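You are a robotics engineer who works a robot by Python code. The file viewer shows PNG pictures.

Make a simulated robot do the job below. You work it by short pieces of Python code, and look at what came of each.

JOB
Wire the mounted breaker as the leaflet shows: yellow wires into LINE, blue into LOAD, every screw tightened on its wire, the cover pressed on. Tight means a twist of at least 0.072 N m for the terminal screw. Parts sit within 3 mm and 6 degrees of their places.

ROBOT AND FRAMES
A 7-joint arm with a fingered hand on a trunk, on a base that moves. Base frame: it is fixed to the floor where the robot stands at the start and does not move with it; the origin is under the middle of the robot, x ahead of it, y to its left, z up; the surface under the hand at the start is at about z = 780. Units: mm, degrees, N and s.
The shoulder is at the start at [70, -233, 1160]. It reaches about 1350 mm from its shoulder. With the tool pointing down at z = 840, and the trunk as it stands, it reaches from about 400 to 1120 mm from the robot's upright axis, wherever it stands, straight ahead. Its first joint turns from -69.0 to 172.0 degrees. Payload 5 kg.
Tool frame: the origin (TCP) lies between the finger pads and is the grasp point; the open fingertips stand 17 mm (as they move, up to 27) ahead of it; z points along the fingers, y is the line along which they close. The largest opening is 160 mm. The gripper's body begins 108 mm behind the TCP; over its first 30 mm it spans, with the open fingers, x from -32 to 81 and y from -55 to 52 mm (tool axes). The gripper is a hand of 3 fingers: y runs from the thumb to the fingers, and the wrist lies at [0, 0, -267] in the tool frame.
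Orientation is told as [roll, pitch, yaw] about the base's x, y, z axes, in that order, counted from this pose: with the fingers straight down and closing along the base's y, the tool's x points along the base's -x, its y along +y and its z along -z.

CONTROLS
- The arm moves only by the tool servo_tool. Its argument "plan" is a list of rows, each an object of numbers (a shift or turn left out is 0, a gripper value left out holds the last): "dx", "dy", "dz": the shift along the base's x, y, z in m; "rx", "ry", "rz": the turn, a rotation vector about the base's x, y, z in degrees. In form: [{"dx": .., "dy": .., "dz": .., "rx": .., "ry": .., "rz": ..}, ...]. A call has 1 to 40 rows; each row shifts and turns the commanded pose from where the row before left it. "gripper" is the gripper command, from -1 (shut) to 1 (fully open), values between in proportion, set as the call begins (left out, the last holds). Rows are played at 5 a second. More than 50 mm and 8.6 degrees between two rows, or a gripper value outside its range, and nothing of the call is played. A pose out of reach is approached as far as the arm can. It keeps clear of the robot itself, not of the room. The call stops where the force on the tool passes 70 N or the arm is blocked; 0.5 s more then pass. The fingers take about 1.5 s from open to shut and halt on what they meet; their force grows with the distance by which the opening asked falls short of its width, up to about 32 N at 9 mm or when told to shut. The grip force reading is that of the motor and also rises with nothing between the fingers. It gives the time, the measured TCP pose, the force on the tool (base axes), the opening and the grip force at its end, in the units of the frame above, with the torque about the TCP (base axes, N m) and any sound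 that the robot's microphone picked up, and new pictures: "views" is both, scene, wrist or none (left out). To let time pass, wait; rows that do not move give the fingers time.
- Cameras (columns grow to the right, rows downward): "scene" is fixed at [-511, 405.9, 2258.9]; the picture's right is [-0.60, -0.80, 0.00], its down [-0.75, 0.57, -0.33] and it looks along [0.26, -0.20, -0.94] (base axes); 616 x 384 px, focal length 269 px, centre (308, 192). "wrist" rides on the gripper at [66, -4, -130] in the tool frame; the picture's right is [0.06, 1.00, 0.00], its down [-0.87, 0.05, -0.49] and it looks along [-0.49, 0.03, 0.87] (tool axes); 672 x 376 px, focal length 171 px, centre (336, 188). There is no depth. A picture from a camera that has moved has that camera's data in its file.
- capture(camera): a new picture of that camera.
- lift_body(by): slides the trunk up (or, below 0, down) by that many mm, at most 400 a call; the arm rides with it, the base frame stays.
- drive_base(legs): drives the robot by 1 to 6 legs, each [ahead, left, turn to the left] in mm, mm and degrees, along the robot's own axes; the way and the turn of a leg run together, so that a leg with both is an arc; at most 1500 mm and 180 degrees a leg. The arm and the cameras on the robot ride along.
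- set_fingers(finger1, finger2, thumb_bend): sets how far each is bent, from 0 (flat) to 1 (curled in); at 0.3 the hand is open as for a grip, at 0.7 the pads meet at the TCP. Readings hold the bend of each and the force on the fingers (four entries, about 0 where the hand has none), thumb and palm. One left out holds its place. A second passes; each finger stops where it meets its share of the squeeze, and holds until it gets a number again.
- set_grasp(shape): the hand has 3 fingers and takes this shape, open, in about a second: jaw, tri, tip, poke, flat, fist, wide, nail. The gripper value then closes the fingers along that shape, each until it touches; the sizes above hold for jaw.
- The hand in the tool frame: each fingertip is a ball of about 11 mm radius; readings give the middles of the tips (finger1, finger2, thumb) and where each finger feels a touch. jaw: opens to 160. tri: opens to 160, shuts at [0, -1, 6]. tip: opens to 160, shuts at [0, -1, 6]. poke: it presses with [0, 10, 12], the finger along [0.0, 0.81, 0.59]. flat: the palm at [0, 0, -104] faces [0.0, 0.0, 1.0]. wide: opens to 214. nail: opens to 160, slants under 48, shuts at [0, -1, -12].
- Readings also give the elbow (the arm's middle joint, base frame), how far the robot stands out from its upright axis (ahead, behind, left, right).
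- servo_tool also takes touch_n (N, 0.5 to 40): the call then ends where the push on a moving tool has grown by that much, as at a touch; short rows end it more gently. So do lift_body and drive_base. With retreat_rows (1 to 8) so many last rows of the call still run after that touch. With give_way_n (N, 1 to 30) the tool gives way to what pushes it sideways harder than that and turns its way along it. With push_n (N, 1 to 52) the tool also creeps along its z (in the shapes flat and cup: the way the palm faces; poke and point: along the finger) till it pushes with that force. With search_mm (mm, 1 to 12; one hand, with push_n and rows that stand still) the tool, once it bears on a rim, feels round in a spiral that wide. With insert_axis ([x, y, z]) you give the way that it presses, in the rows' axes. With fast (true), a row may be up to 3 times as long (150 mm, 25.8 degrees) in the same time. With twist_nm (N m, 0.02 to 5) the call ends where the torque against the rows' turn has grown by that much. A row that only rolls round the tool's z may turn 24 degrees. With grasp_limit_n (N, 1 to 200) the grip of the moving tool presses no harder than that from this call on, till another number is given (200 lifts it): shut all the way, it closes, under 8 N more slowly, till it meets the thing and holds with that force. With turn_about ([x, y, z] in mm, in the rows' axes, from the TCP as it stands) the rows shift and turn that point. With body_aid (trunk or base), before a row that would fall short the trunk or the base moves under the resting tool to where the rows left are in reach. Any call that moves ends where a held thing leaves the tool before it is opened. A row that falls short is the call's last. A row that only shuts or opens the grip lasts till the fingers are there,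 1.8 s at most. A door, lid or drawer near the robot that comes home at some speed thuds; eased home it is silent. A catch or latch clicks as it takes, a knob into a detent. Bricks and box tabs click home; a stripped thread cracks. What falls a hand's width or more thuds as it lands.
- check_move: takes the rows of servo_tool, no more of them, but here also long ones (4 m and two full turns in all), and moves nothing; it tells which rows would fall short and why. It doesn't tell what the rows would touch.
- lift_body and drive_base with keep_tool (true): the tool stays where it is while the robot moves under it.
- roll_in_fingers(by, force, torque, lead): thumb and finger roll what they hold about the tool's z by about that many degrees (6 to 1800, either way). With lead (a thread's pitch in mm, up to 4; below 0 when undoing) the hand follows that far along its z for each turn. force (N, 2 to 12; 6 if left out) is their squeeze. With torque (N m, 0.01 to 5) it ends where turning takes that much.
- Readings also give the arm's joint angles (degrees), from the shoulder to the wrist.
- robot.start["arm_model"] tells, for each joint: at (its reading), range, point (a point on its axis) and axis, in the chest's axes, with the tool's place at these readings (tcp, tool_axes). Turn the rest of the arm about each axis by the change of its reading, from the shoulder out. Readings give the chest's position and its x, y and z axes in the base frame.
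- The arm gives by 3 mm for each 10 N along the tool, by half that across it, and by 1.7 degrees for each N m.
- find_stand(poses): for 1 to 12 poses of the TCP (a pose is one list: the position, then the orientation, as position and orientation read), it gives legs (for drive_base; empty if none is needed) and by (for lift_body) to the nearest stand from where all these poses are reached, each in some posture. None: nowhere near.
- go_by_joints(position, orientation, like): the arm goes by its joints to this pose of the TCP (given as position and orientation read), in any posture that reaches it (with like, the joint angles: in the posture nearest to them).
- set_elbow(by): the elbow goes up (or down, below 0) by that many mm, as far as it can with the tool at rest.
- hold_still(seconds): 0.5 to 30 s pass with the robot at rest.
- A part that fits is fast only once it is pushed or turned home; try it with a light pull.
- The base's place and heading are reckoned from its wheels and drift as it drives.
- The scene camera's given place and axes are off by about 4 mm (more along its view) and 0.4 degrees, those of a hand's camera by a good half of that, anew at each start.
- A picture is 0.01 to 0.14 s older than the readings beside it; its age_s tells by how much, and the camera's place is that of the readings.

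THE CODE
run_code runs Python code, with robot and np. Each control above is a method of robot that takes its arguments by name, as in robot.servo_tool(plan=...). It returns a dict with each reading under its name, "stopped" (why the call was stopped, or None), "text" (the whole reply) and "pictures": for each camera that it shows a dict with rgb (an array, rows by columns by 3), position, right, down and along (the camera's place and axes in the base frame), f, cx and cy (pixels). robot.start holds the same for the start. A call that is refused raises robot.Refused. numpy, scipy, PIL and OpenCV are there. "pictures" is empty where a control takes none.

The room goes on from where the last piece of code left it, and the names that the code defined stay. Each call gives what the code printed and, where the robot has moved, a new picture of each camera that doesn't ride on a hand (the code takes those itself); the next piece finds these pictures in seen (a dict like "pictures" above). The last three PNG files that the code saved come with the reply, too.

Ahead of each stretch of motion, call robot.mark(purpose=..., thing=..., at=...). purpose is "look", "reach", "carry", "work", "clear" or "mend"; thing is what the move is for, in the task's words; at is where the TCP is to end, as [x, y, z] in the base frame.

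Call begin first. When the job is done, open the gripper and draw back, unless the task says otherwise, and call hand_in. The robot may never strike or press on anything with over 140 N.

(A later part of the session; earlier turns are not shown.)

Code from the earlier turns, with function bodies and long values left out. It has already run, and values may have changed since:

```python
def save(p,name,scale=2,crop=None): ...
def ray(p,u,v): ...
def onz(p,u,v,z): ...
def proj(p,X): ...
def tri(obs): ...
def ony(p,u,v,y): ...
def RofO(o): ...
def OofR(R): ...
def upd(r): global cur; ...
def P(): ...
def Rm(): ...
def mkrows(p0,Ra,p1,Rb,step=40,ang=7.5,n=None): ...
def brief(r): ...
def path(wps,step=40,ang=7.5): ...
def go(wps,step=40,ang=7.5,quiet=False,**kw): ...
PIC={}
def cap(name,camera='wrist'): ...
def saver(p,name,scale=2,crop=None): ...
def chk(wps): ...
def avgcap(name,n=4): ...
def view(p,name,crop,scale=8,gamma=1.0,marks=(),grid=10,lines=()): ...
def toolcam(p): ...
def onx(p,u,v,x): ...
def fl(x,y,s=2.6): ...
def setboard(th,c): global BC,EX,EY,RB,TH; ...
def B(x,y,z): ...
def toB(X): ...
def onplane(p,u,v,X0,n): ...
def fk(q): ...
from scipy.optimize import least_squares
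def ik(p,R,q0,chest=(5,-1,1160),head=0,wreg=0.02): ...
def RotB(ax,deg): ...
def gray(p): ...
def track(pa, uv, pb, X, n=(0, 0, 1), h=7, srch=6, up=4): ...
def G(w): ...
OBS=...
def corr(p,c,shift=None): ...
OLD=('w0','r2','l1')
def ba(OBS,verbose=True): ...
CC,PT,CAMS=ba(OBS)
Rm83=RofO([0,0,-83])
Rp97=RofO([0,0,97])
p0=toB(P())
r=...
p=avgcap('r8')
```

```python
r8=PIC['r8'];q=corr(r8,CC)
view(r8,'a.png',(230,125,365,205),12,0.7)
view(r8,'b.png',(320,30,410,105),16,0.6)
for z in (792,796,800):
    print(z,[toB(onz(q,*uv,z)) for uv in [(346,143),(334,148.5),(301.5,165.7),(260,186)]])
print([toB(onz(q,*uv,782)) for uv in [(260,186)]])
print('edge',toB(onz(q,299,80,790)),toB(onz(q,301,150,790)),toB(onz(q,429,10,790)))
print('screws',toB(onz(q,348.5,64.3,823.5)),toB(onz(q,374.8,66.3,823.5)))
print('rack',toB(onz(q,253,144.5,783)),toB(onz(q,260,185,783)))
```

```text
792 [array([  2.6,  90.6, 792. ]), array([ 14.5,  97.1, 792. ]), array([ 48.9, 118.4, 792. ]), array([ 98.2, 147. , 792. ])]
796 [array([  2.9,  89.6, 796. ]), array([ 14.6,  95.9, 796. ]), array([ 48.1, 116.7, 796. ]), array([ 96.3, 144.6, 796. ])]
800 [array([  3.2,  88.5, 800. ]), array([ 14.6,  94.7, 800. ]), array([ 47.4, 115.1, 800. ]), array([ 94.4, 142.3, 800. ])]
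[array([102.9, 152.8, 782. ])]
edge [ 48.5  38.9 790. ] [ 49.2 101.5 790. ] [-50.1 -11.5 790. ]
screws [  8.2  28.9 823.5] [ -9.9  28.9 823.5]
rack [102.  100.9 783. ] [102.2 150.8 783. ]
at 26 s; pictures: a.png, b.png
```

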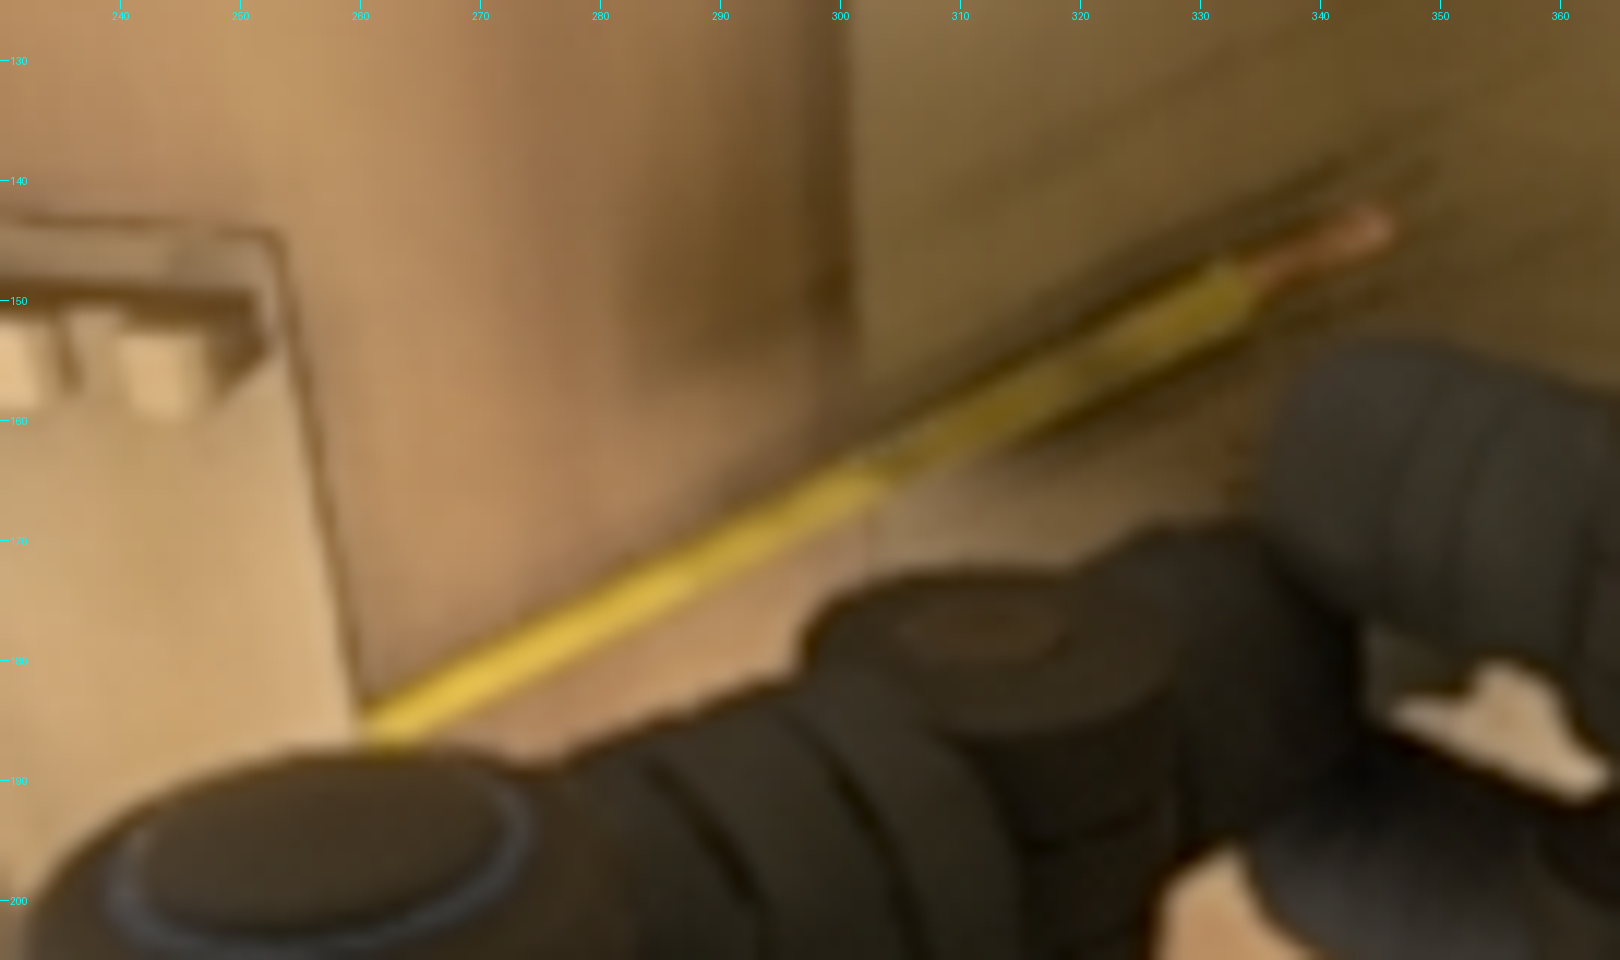

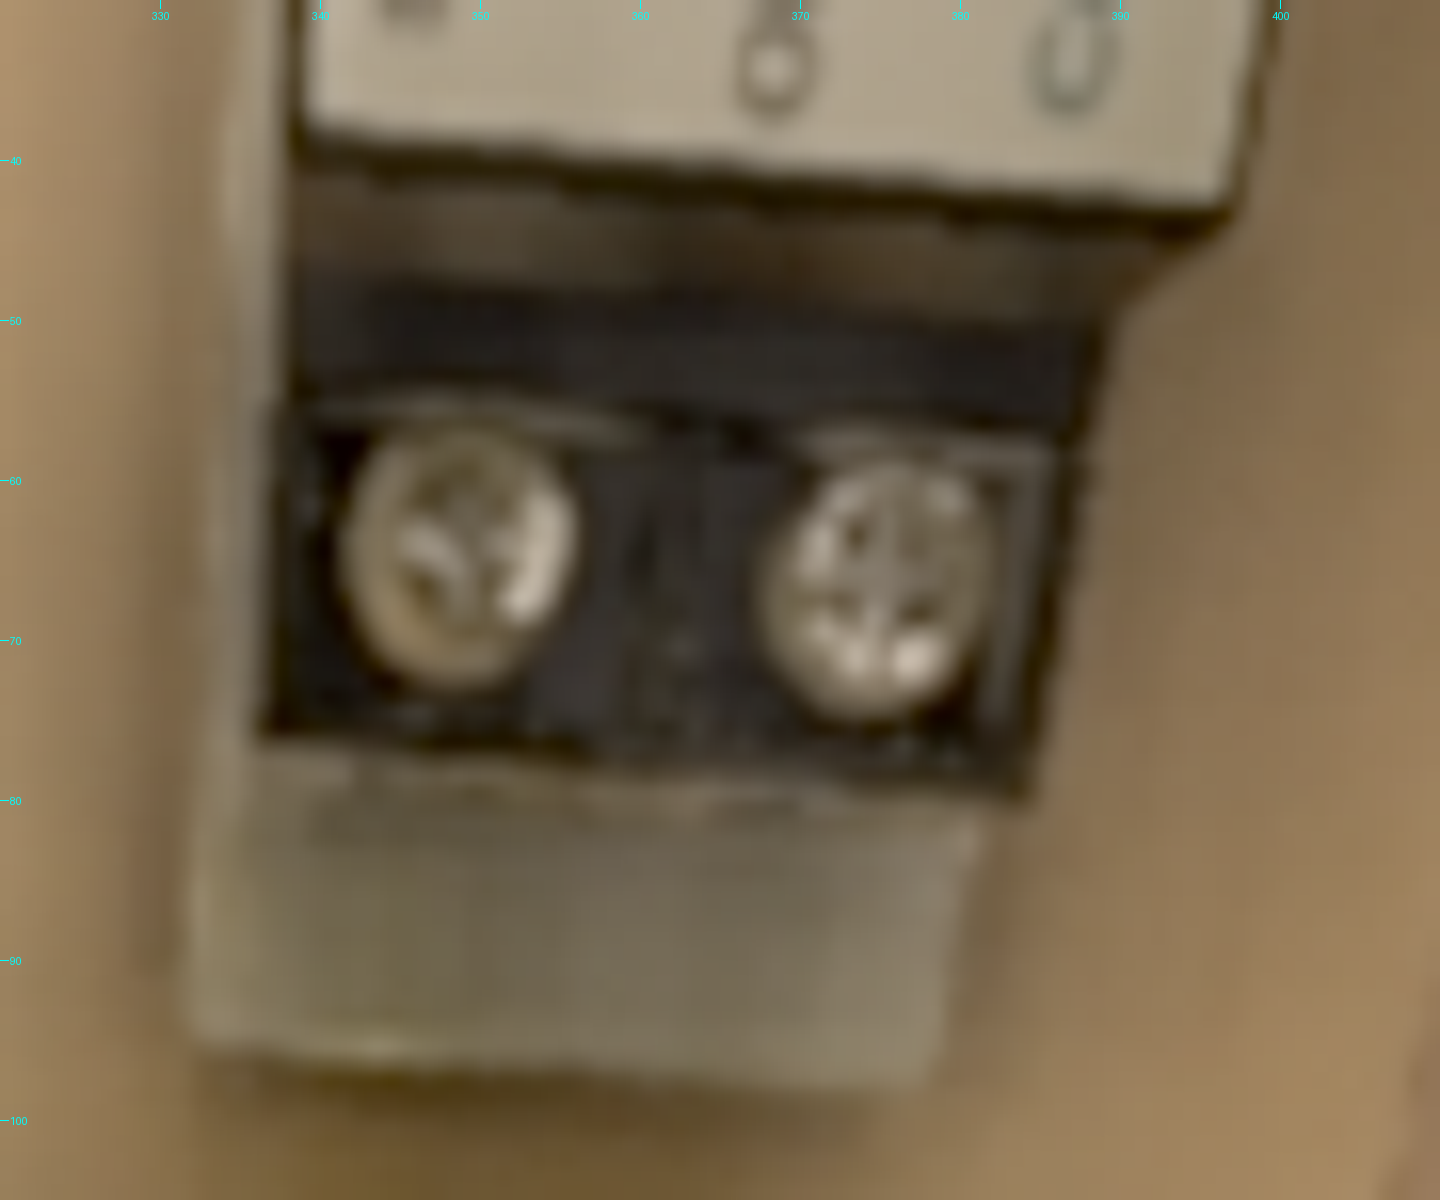

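```python
tipW=np.array([3.3,88.6,799.9]);rearW=np.array([103,152.8,782.2]);dW=(tipW-rearW)/np.linalg.norm(tipW-rearW)
def frameX(xb,roll=0):
    x=RB@xb/np.linalg.norm(xb);z=np.array([0,0,-1.]);z=z-x*(z@x);z/=np.linalg.norm(z);y=np.cross(z,x)
    return RotB(x,roll)@np.column_stack([x,y,z])
Rw=frameX(dW);gW=B(*(tipW-68*dW));print(OofR(Rw),toB(gW))
robot.mark(purpose='mend',thing='yellow wire',at=[float(x) for x in gW])
r=go([(gW-Rw@[0,-1,52],Rw)],gripper=G(12))
r=upd(robot.set_grasp(shape='nail'))
r=go([(gW-Rw@[0,-1,25],Rw,4)],gripper=G(12));print(r['text'])
p=avgcap('m1');view(p,'a.png',(250,70,430,250),7,0.7,marks=[]);print(robot.check_move(plan=[dict(dz=0.0)])['text'])
```

```text
[-0.   8.5 39.8] [ 59.8 125.  789.9]
t 28.1 pos [678.1, 181.8, 839.5] ori [0.1, 8.9, 40.3] F [-0.8, -0.5, 0.1] T [-0.01, 0.01, -0.01] w 11.7 gf 0.0 stop None
t 30.9 pos [672.6, 183.8, 815.0] ori [-0.2, 8.3, 39.2] F [-0.2, 0.0, -0.4] T [-0.02, 0.03, 0.0] w 53.8 gf 0.1 stop None
clock: 30.9
position: [672.6, 183.8, 815.0]
orientation: [-0.2, 8.3, 39.2]
force: [-0.2, 0.0, -0.4]
torque: [-0.02, 0.03, 0.0]
grip_width: 53.8
gripper_force: 0.1
shape: nail
bend: [0.64, 0.64, 0.5]
finger forces: [0.0, 0.0, 0.1, 0.0, 0.0, 0.0]
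fingertips: [[14.4, 32.5, -10.7], [-15.0, 30.8, -10.7], [-0.3, -45.0, 2.5]]
joint angles: [113.5, 13.6, -123.7, 96.6, -66.9, 24.7, 39.4]
elbow: [505.9, -120.2, 1358.6]
joints allow a turn about the tool's z of: [130.0, -220.0]
trunk travel left (down, up): [-549.0, 391.0]
robot x, y, heading: [-73.9, 217.2, -0.3]
stands out: [835.0, 280.0, 280.0, 427.0]
chest position: [-71.7, 213.2, 1158.9]
chest axes: [[1.0, -0.001, -0.0051], [0.001, 1.0, 0.0023], [0.0051, -0.0023, 1.0]]
every row is in reach
fingertips at the last pose, as now bent (base frame): [[651.0, 189.0, 829.0], [674.0, 208.0, 825.0], [693.0, 163.0, 829.0]]
at 32 s; pictures: scene, a.png
```

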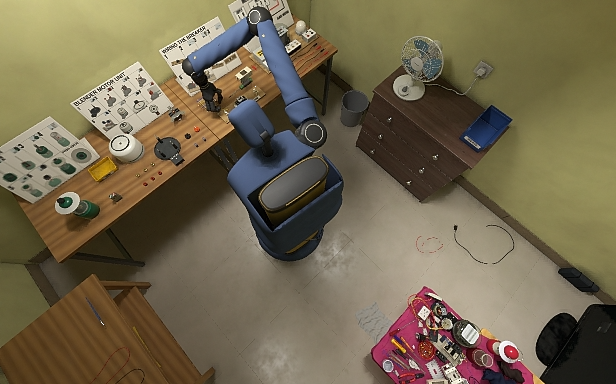

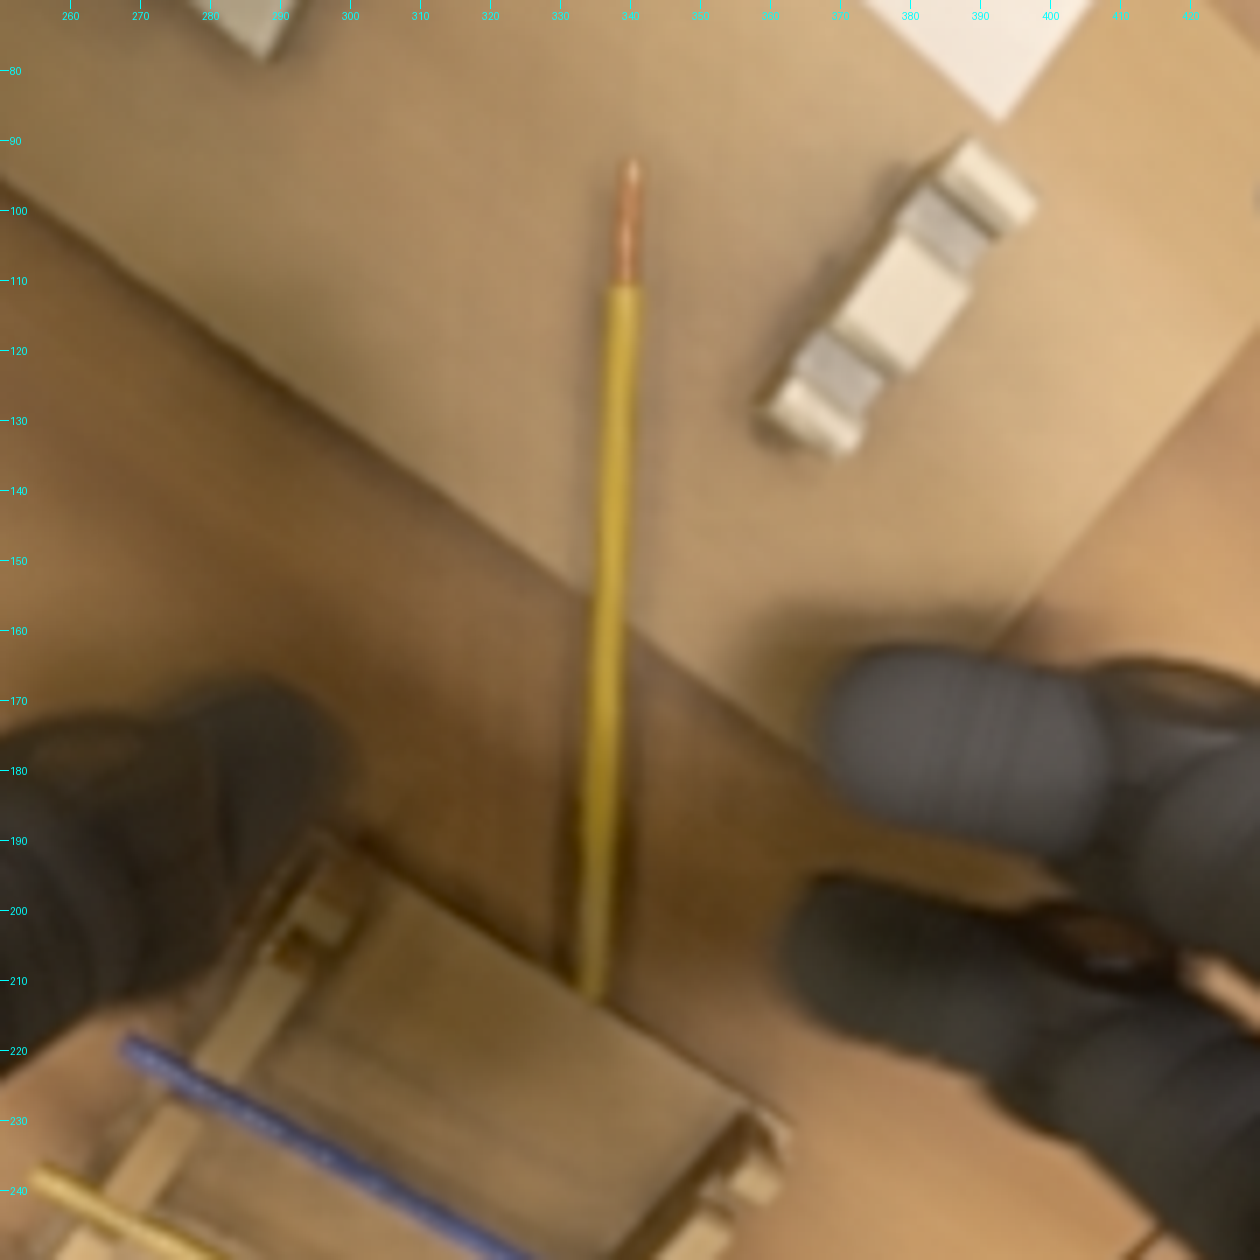

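```python
import time
time.sleep(1.0)
def tipsnow():
    t=robot.check_move(plan=[dict(dz=0.0)])['fingertips at the last pose, as now bent (base frame)']
    return (np.array(t)-P())@Rm()
print(tipsnow())
p=avgcap('m2');view(p,'a.png',(280,80,410,230),9,0.6)
q=corr(p,CC);q8=corr(r8,CC)
X,e=tri([(q8,346,143),(q,340.5,92.6)]);print(toB(X),e,(X-P())@Rm())
X,e=tri([(q8,334,148.5),(q,339.2,110.9)]);print(toB(X),e,(X-P())@Rm())
X=onz(q,334.5,213,783);print(toB(X),(X-P())@Rm())
X=onz(q,336.8,157,792.2);print(toB(X),(X-P())@Rm())
```

```text
[[ 14.6  17.  -12.1]
 [-14.9  16.4 -12.3]
 [ -0.  -23.4 -14.1]]
[  2.4  90.2 794.1] [array([0.4, 0.1]), array([-0.4,  0.4])] [67.6 -1.9 31. ]
[ 14.1  97.4 791.2] [array([0.5, 0.1]), array([-0.4,  0.4])] [53.6 -2.  31.9]
[102.3 155.9 783. ] [-52.3   0.5  24.7]
[ 47.4 119.4 792.2] [14.2 -1.2 25.1]
at 32 s; pictures: scene, a.png
```

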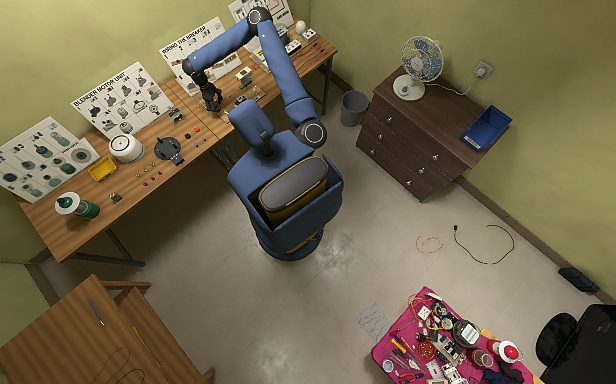

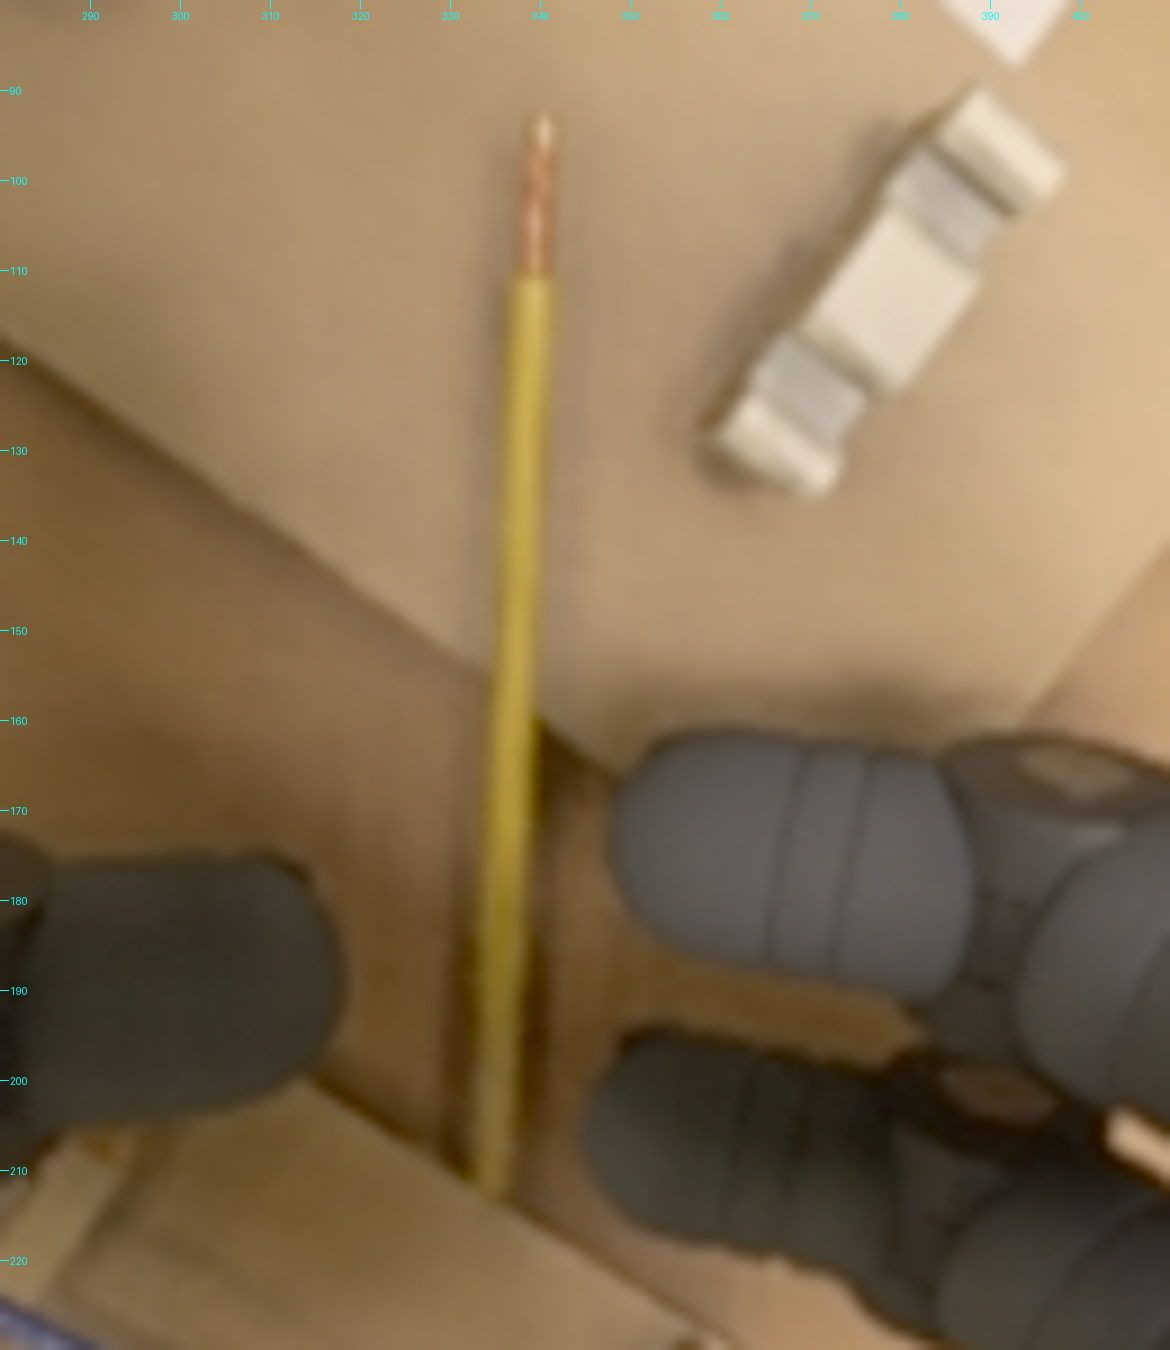

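```python
m2=PIC['m2']
view(m2,'a.png',(180,0,480,150),6,0.7,marks=[proj(corr(m2,CC),X) for X in PT.values()])
view(r8,'b.png',(300,0,460,160),8,0.7,marks=[proj(corr(r8,CC),X) for X in PT.values()])
T=toolcam(corr(m2,CC))
print('nail f2',onx(T,349.3,196,-8),'thumb',onx(T,314.3,177,7))
```

```text
nail f2 [-8.  10.7 -8.5] thumb [  7.  -19.2  -6.4]
at 32 s; pictures: a.png, b.png
```

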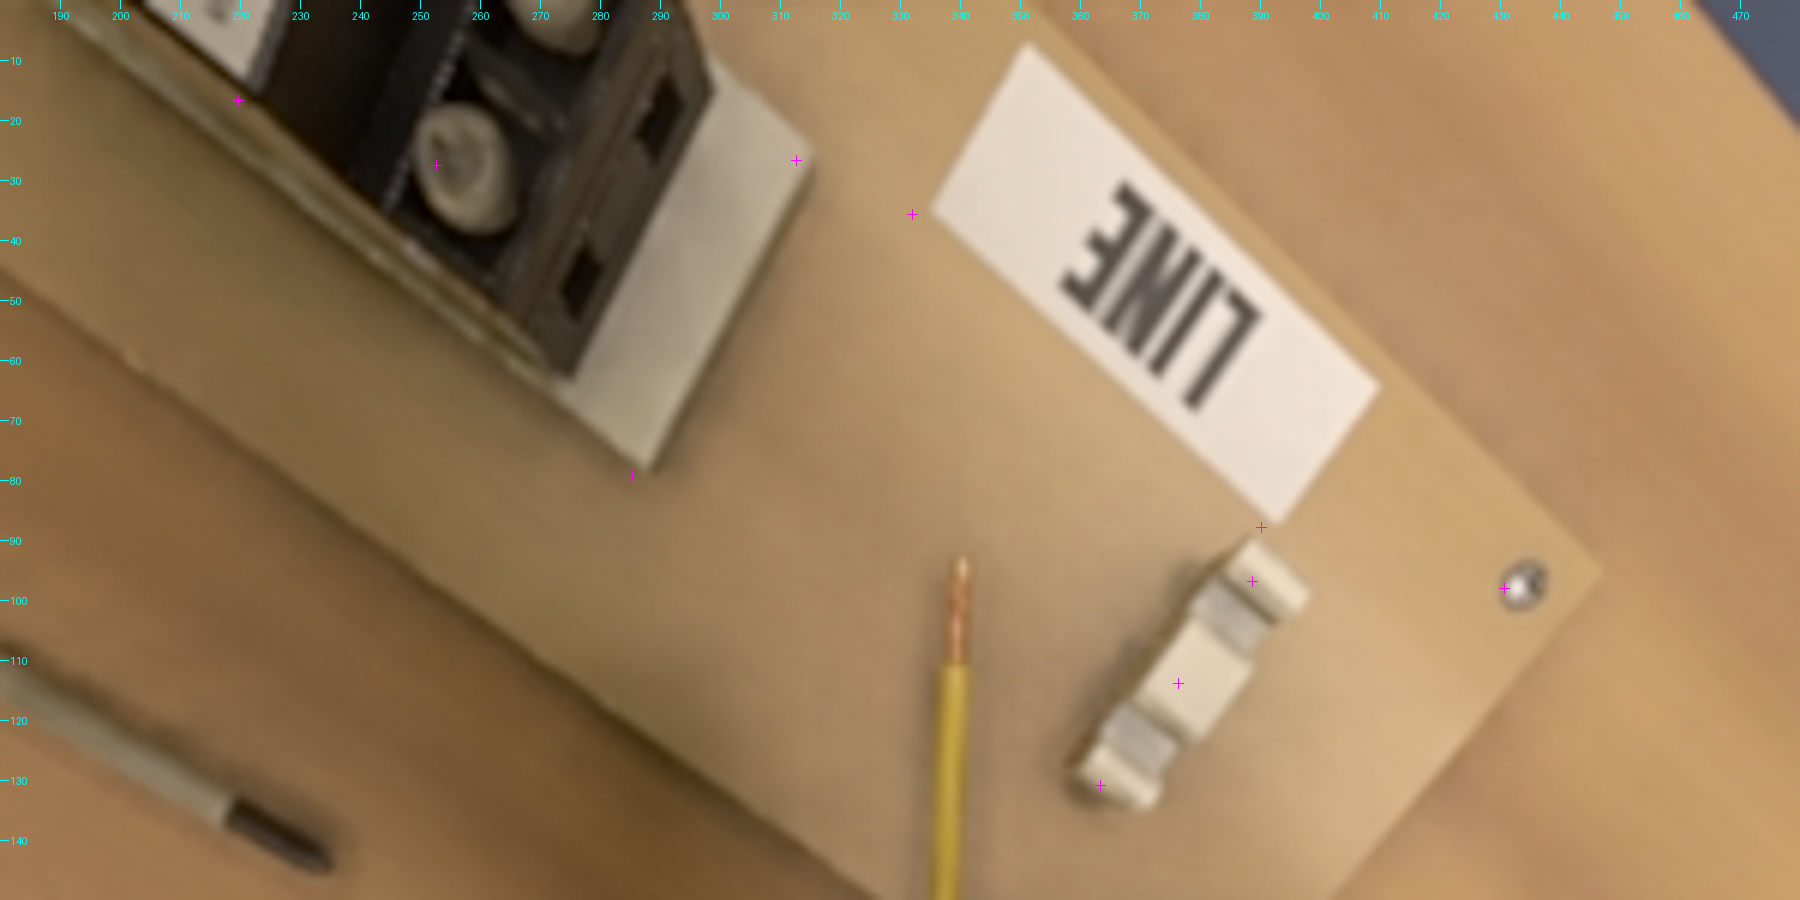

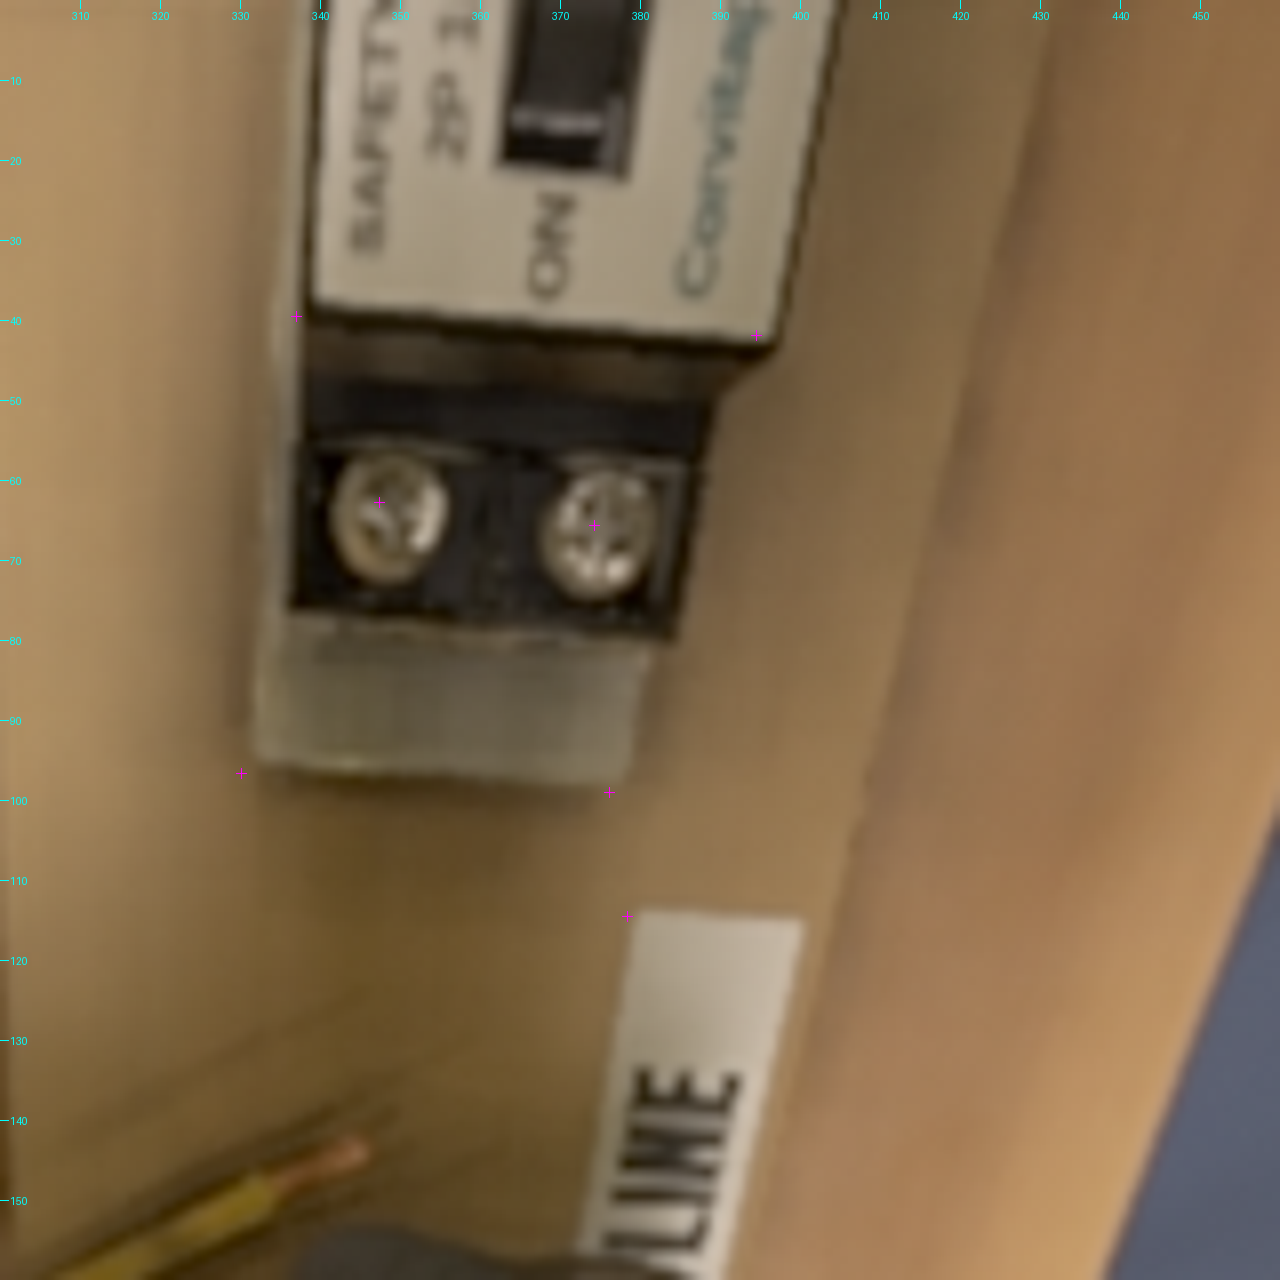

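```python
OBS+=[('m2','labLINE1',335,34.8),('m2','labLINE2',392.8,87.5),('m2','baseFL',288,78.5),('m2','baseNL',315.6,25.3),('m2','bsNL',433.7,97.5),('m2','sadLm',378.7,113),('m2','scrLf',255.3,26.3),('m2','lab3',351.3,6.8),('m2','lab4',410,64.5),('m2','wt',340.5,92.6),('m2','wi',339.2,110.9),('m2','sdt',235,144),('m2','b1r',267.5,219),('m2','y2r',254.5,238),
('r8','labLINE1',379.4,113.8),('r8','lab3',400.5,114.9),('r8','baseFL',331.8,95.4),('r8','baseNL',378,98),('r8','scrLf',348.8,64),('r8','scrLn',375,66.2),('r8','wt',346,143),('r8','wi',334,148.5),('r8','sdt',*fl(1111,806)),('r8','b1r',*fl(1216,610)),('r8','y2r',*fl(1298,616)),('r8','b2r',*fl(1379,622)),('r8','b1i',*fl(1155,407)),('r8','y2i',*fl(1211,401)),('r8','b2i',*fl(1274,406)),
('w0','lab3',211.5,112.9),('w0','lab4',239.6,110.8),('r2','sdt',258,148.9),('r4','sdt',317.3,242.2)]
import re,inspect
def ba(OBS,verbose=True,sp=.6,sr=.2):
    pn=sorted({o[0] for o in OBS});from collections import Counter
    cnt=Counter(o[1] for o in OBS);names=[k for k in cnt if cnt[k]>1];ob=[o for o in OBS if cnt[o[1]]>1]
    X0=np.array([tri([(PIC[o[0]],o[2],o[3]) for o in ob if o[1]==k])[0] for k in names])
    ix={k:i for i,k in enumerate(names)}
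    def unpack(x):
        c=x[:6];od=x[6:9];sh=x[9:9+6*len(pn)].reshape(-1,6);X=x[9+6*len(pn):].reshape(-1,3)
        cams={}
        for i,n in enumerate(pn):
            s_=sh[i].copy()
            if n in OLD: s_[:2]+=od[:2];s_[5]+=od[2]
            cams[n]=corr(PIC[n],c,s_)
        return c,od,sh,X,cams
    def f(x):
        c,od,sh,X,cams=unpack(x)
        r=[(proj(cams[o[0]],X[ix[o[1]]])-o[2:4])/0.35 for o in ob]
        return np.r_[np.ravel(r),c[:3]/2.5,c[3:]/0.3,od/[10,10,1],(sh/[sp,sp,sp,sr,sr,sr]).ravel()]
    s=least_squares(f,np.r_[np.zeros(9+6*len(pn)),X0.ravel()],loss='soft_l1',max_nfev=30)
    c,od,sh,X,cams=unpack(s.x)
    if verbose:
        with np.printoptions(precision=2):
            print('cam',c,'odo',od,'rms',np.sqrt(np.mean(s.fun[:2*len(ob)]**2))*.35)
            for a,b in zip(pn,sh): print(a,b)
    return c,dict(zip(names,X)),cams
CC,PT,CAMS=ba(OBS)
for k,X in PT.items(): print(k,toB(X))
q=CAMS['m2']
zb=(PT['baseFL'][2]+PT['baseNL'][2])/2
f1=toB(onz(q,275,63.2,zb));f2=toB(onz(q,299,15,zb));print('foot',f1,f2)
fy=(f1[1]+f2[1])/2
for uv in [(273,48),(277.7,40),(280.5,45),(276,54),(285.5,21),(290.7,12),(293.6,17.5),(288.5,27),(262,49.5)]: print(uv,toB(onplane(q,*uv,B(0,fy,0),EY)))
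view(m2,'a.png',(235,0,325,85),14,0.5)
view(m2,'b.png',(345,80,410,145),16,1.2)
```

```text
cam [ 1.61 -1.19  0.23 -0.02  0.21  0.02] odo [ 1.44 -2.53 -0.02] rms 0.24109920389620856
m2 [ 0.11 -0.35 -0.43 -0.17 -0.14  0.15]
r2 [-0.02  0.03 -0.31  0.02  0.07 -0.07]
r3 [-0.19  0.11 -0.68  0.1   0.16 -0.13]
r4 [ 0.11  0.03  1.07 -0.07 -0.11 -0.12]
r8 [-0.05  0.18  0.6   0.03  0.04  0.13]
w0 [ 0.03 -0.04  0.13 -0.04  0.01  0.07]
bsFL [ 40.1 155.8 789.1]
bsFR [  39.4 -152.3  791.9]
bsNR [ -41.9 -155.   790. ]
cFL [ 49.1 164.5 785.5]
labLINE1 [-26.2  61.9 790.6]
labLINE2 [-26.3 121.9 790.7]
labLOAD [ -26.3 -120.1  791.6]
scrLn [ -9.4  29.5 825.3]
scrLf [  8.8  29.3 825. ]
topNL [-17.9  17.8 835.5]
topFL [ 16.1  18.8 835.8]
topFR [ 16.  -21.7 834.9]
topNR [-18.6 -21.7 834.3]
baseFL [ 19.8  49.4 797.2]
baseNL [-20.7  48.7 796.3]
sadLn [-14.5 121.8 813. ]
sadLm [ -0.3 121.6 813.3]
sadLf [ 14.9 121.7 812.1]
sadRn [ -14.9 -121.4  814.1]
sadRm [  -0.5 -119.9  815.2]
sadRf [  14.  -119.3  815.5]
y1a [114.6  94.9 796. ]
y2a [174.7  95.6 794.9]
b2a [205.   95.1 794.4]
y1r [114.2  95.  795.9]
y1i [113.9 202.5 798.4]
y1t [114.3 215.7 796.4]
b1r [142.7  96.8 798. ]
b1i [144.8 202.  793.2]
b1t [144.2 215.4 795.8]
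y2r [171.   96.2 799.9]
y2i [173.4 202.5 797. ]
y2t [174.  214.8 796.2]
b2r [199.7  95.9 800. ]
b2i [203.8 202.1 796. ]
b2t [205.  215.2 794.7]
bsNL [-41.6 155.7 789.6]
lab3 [-46.8  61.8 789.9]
lab4 [-47.  122.3 789.2]
wt [  3.7  89.2 799.7]
wi [ 15.   96.2 797.1]
sdt [ 96.8  32.  785.1]
foot [ 17.   36.2 796.7] [-18.5  36.1 796.7]
(273, 48) [ 10.7  36.2 810. ]
(277.7, 40) [  4.7  36.2 809. ]
(280.5, 45) [  5.1  36.2 801.9]
(276, 54) [ 11.8  36.2 802. ]
(285.5, 21) [ -6.8  36.2 810.7]
(290.7, 12) [-13.   36.2 809.7]
(293.6, 17.5) [-13.5  36.2 802.6]
(288.5, 27) [ -6.9  36.2 803.1]
(262, 49.5) [ 16.6  36.2 822.1]
at 32 s; pictures: a.png, b.png
```

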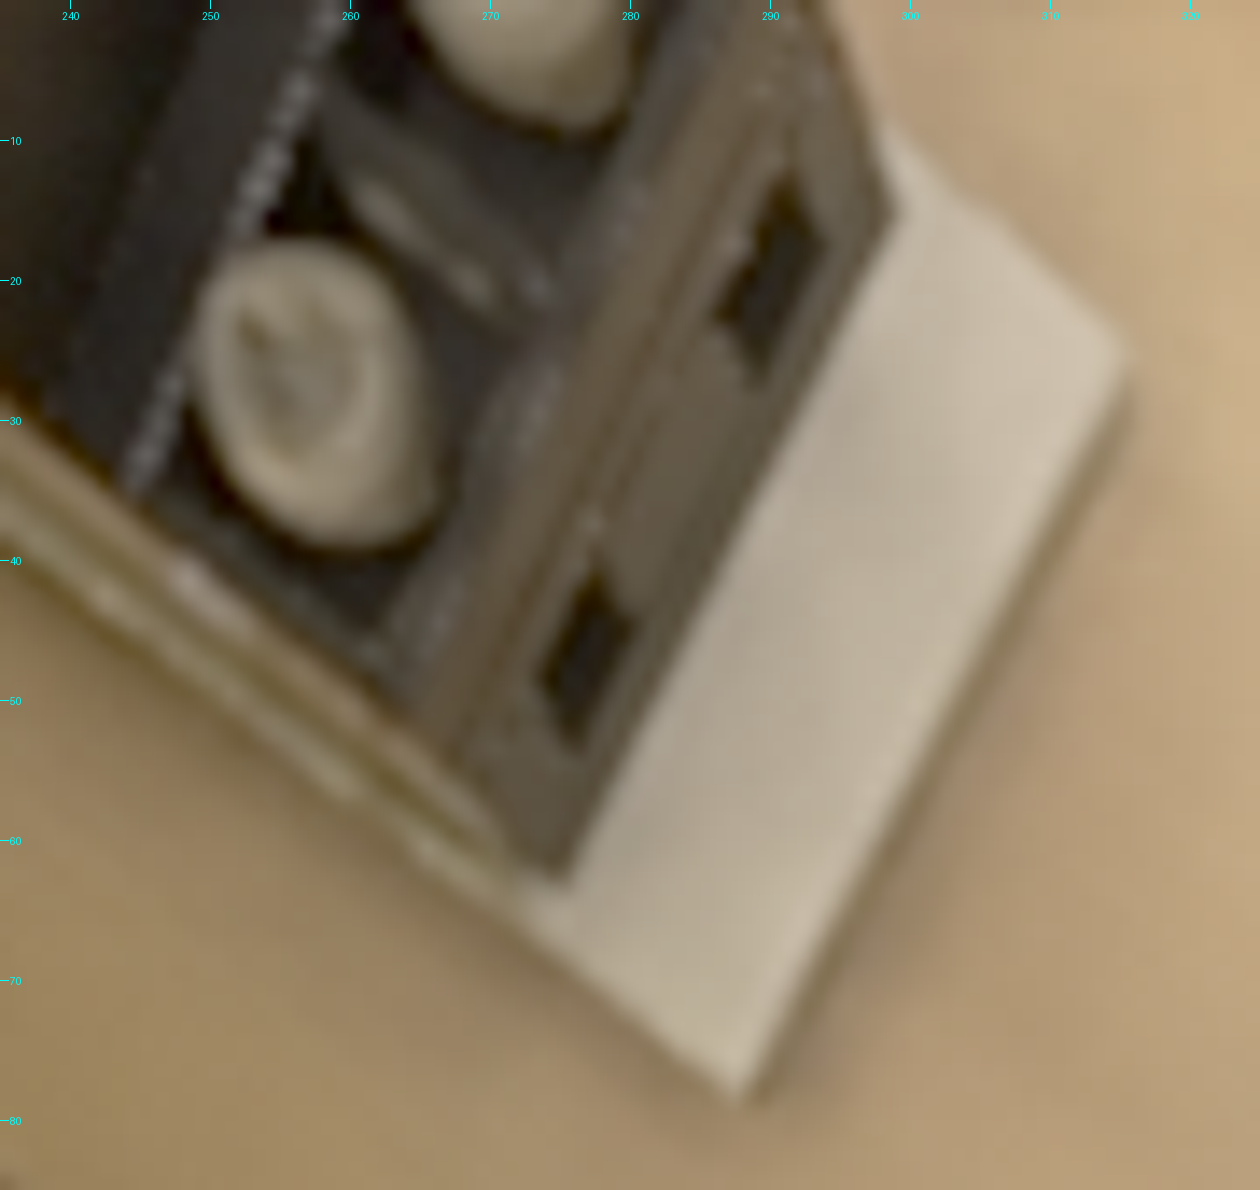

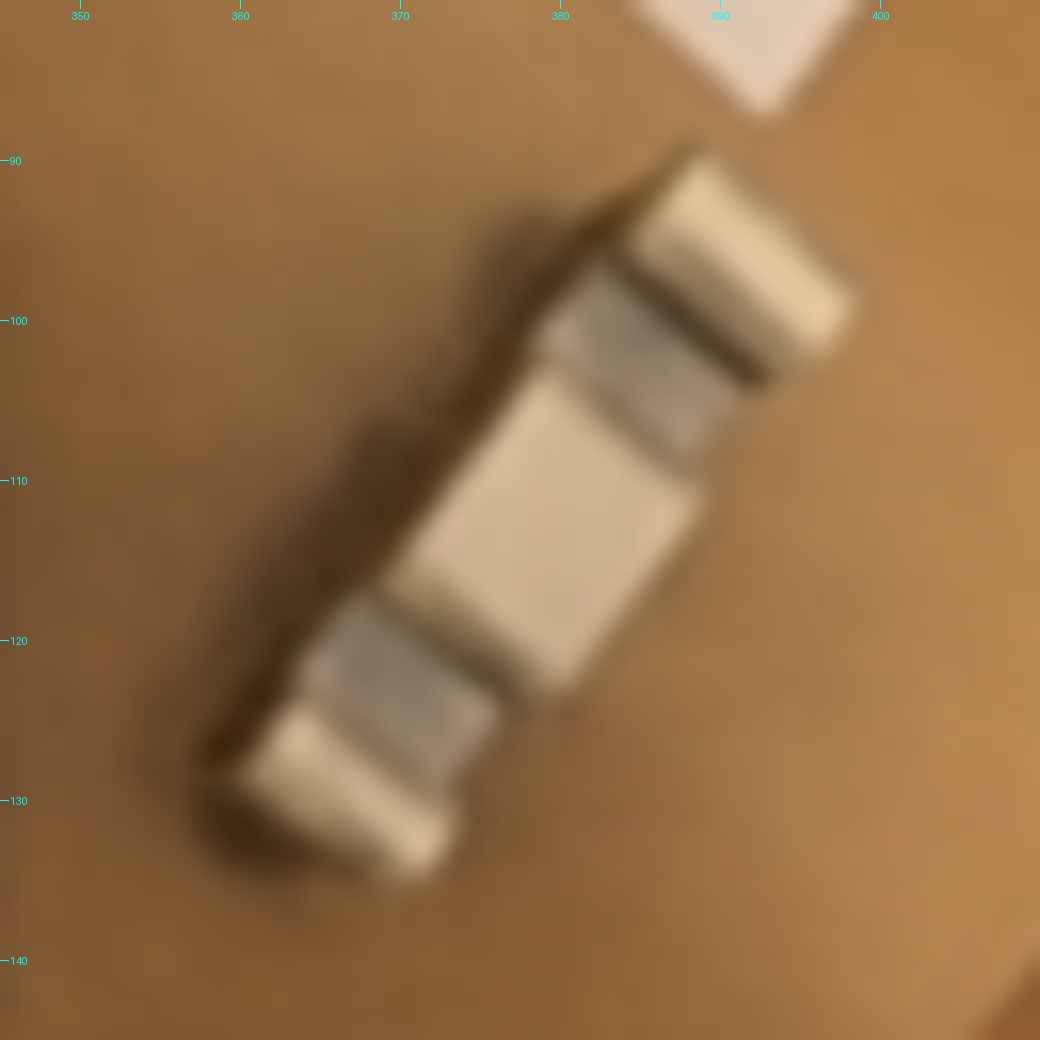

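```python
zt=Rw[:,2]
def rowsdir(v,steps): return [dict(dx=float(v[0]*s/1000),dy=float(v[1]*s/1000),dz=float(v[2]*s/1000)) for s in steps]
r=upd(robot.servo_tool(plan=rowsdir(zt,[5,5,5,3,2,1.5,1.5,1.5,1.5,1.5,1.5]),touch_n=2.5));print(r['text'])
print(toB(P()))
p=avgcap('m3');view(p,'a.png',(280,80,410,240),8,0.6)
```

```text
clock: 34.5
position: [668.7, 180.8, 786.7]
orientation: [-0.2, 8.3, 39.2]
force: [0.4, 0.3, 0.3]
torque: [-0.01, 0.0, 0.01]
grip_width: 12.1
gripper_force: 0.2
shape: nail
bend: [0.72, 0.72, 0.58]
finger forces: [0.0, 0.0, 0.0, 0.0, 0.0, 0.1]
fingertips: [[14.9, 15.5, -12.5], [-15.3, 17.1, -12.3], [0.5, -18.4, -13.7]]
joint angles: [111.4, 13.8, -124.1, 96.9, -66.0, 22.4, 39.9]
elbow: [513.9, -121.4, 1339.7]
joints allow a turn about the tool's z of: [130.0, -220.0]
trunk travel left (down, up): [-549.0, 391.0]
robot x, y, heading: [-73.9, 217.2, -0.3]
stands out: [830.0, 280.0, 280.0, 429.0]
chest position: [-71.7, 213.2, 1158.9]
chest axes: [[1.0, -0.0009, -0.0051], [0.001, 1.0, 0.0023], [0.0051, -0.0023, 1.0]]
[ 57.5 127.4 786.7]
at 34 s; pictures: scene, a.png
```

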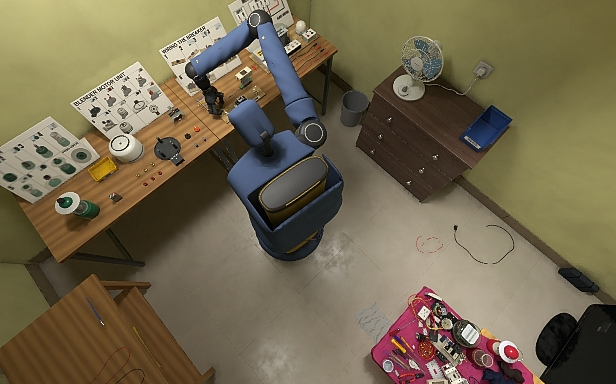

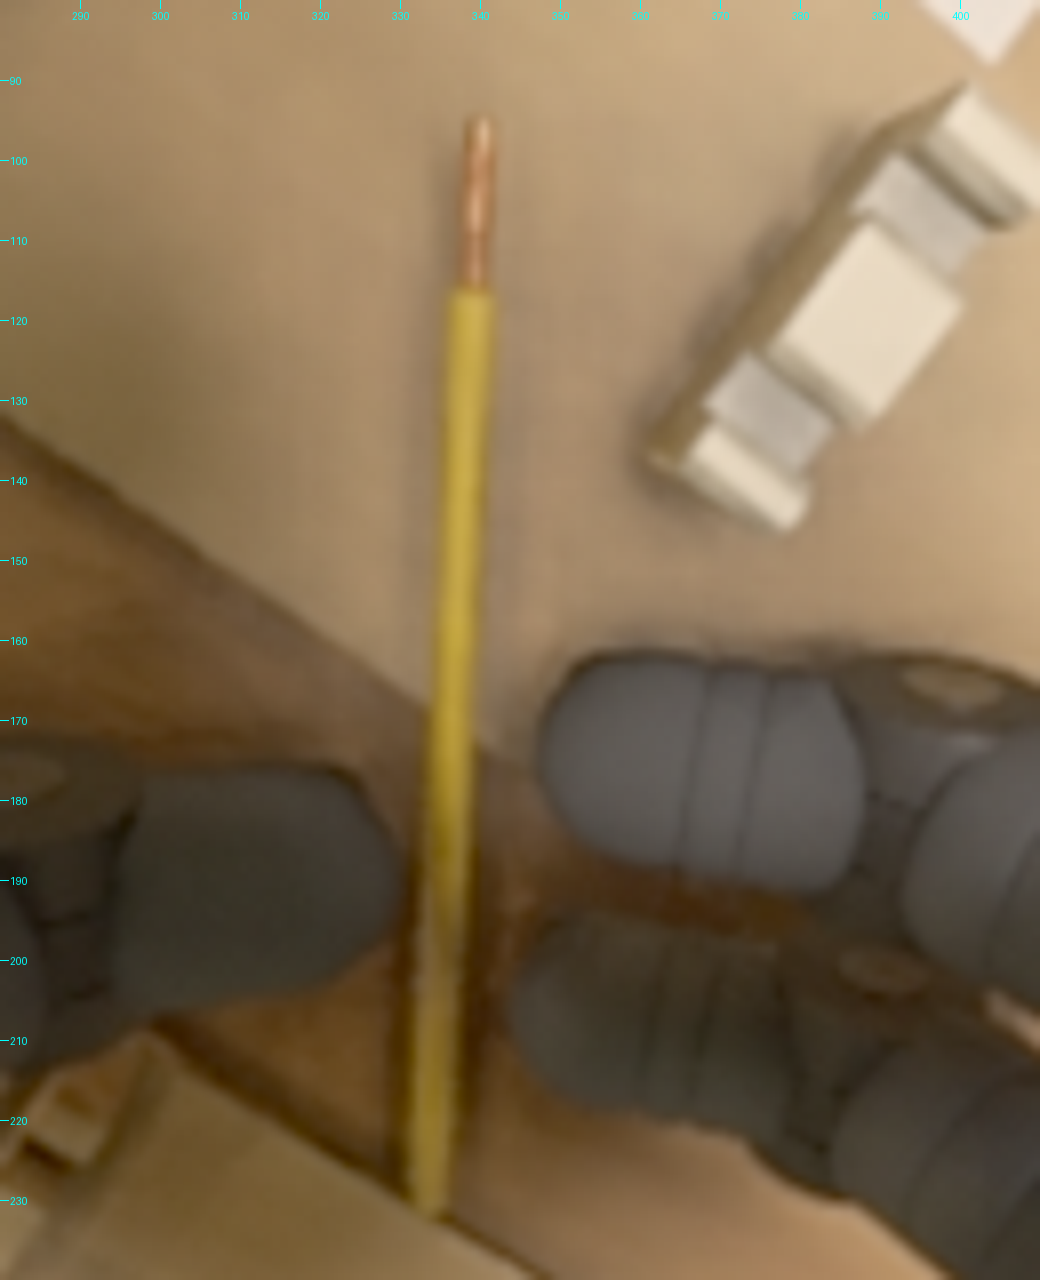

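```python
r=upd(robot.servo_tool(plan=rowsdir(zt,[1,1,1,1,1,1]),touch_n=2.5));print(r['text'])
print(toB(P()))
```

```text
clock: 35.5
position: [669.0, 180.8, 786.2]
orientation: [-0.2, 8.3, 39.2]
force: [-0.2, -0.3, 1.2]
torque: [-0.04, 0.01, -0.03]
grip_width: 12.1
gripper_force: 0.1
shape: nail
bend: [0.72, 0.72, 0.58]
finger forces: [1.1, 0.1, 0.0, 0.1, 0.0, 0.0]
fingertips: [[14.9, 15.5, -12.5], [-15.3, 17.1, -12.3], [0.5, -18.4, -13.7]]
touch: [[9.3, 9.2, -2.0], -, -]
joint angles: [111.7, 13.6, -124.6, 96.9, -65.5, 22.7, 40.0]
elbow: [513.8, -119.9, 1340.0]
joints allow a turn about the tool's z of: [130.0, -220.0]
trunk travel left (down, up): [-549.0, 391.0]
robot x, y, heading: [-73.9, 217.2, -0.3]
stands out: [830.0, 280.0, 280.0, 427.0]
chest position: [-72.5, 212.3, 1158.1]
chest axes: [[1.0, -0.0009, -0.005], [0.001, 1.0, 0.0023], [0.005, -0.0023, 1.0]]
stopped in row 3: the force on the tool changed by as much as was asked; the commanded pose now lies on the row's line, as far along as the tool got
[ 57.8 127.3 786.2]
at 36 s; pictures: scene
```

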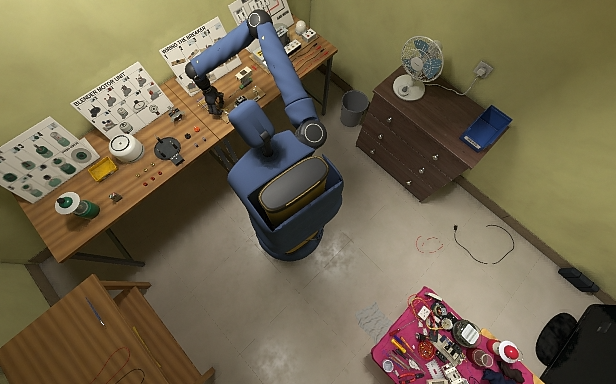

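```python
r=upd(robot.servo_tool(plan=[{},{},{},{}],gripper=-1,grasp_limit_n=5,push_n=2));print(r['text'])
p=avgcap('m4',2);view(p,'a.png',(280,80,410,240),8,0.6)
```

```text
clock: 37.0
position: [669.8, 181.2, 786.5]
orientation: [-0.2, 8.3, 39.2]
force: [0.6, -0.8, 1.3]
mean force: [-0.08, -0.12, 1.65]
torque: [0.0, 0.01, 0.01]
grip_width: 0.0
gripper_force: 5.3
shape: nail
bend: [0.75, 0.75, 0.84]
finger forces: [2.5, 2.1, 0.1, 0.0, 4.8, 0.0]
fingertips: [[14.7, 9.2, -11.5], [-15.1, 8.3, -12.2], [0.1, -10.0, -12.3]]
touch: [[10.6, 1.7, -3.2], [-19.3, 1.1, -3.4], [-1.0, -1.8, -3.8]]
joint angles: [111.7, 13.6, -124.6, 96.9, -65.5, 22.7, 40.0]
elbow: [513.8, -119.9, 1340.0]
joints allow a turn about the tool's z of: [130.0, -220.0]
trunk travel left (down, up): [-549.0, 391.0]
robot x, y, heading: [-73.9, 217.2, -0.3]
stands out: [830.0, 280.0, 280.0, 428.0]
chest position: [-72.5, 212.3, 1158.1]
chest axes: [[1.0, -0.001, -0.005], [0.001, 1.0, 0.0023], [0.005, -0.0023, 1.0]]
at 37 s; pictures: scene, a.png
```

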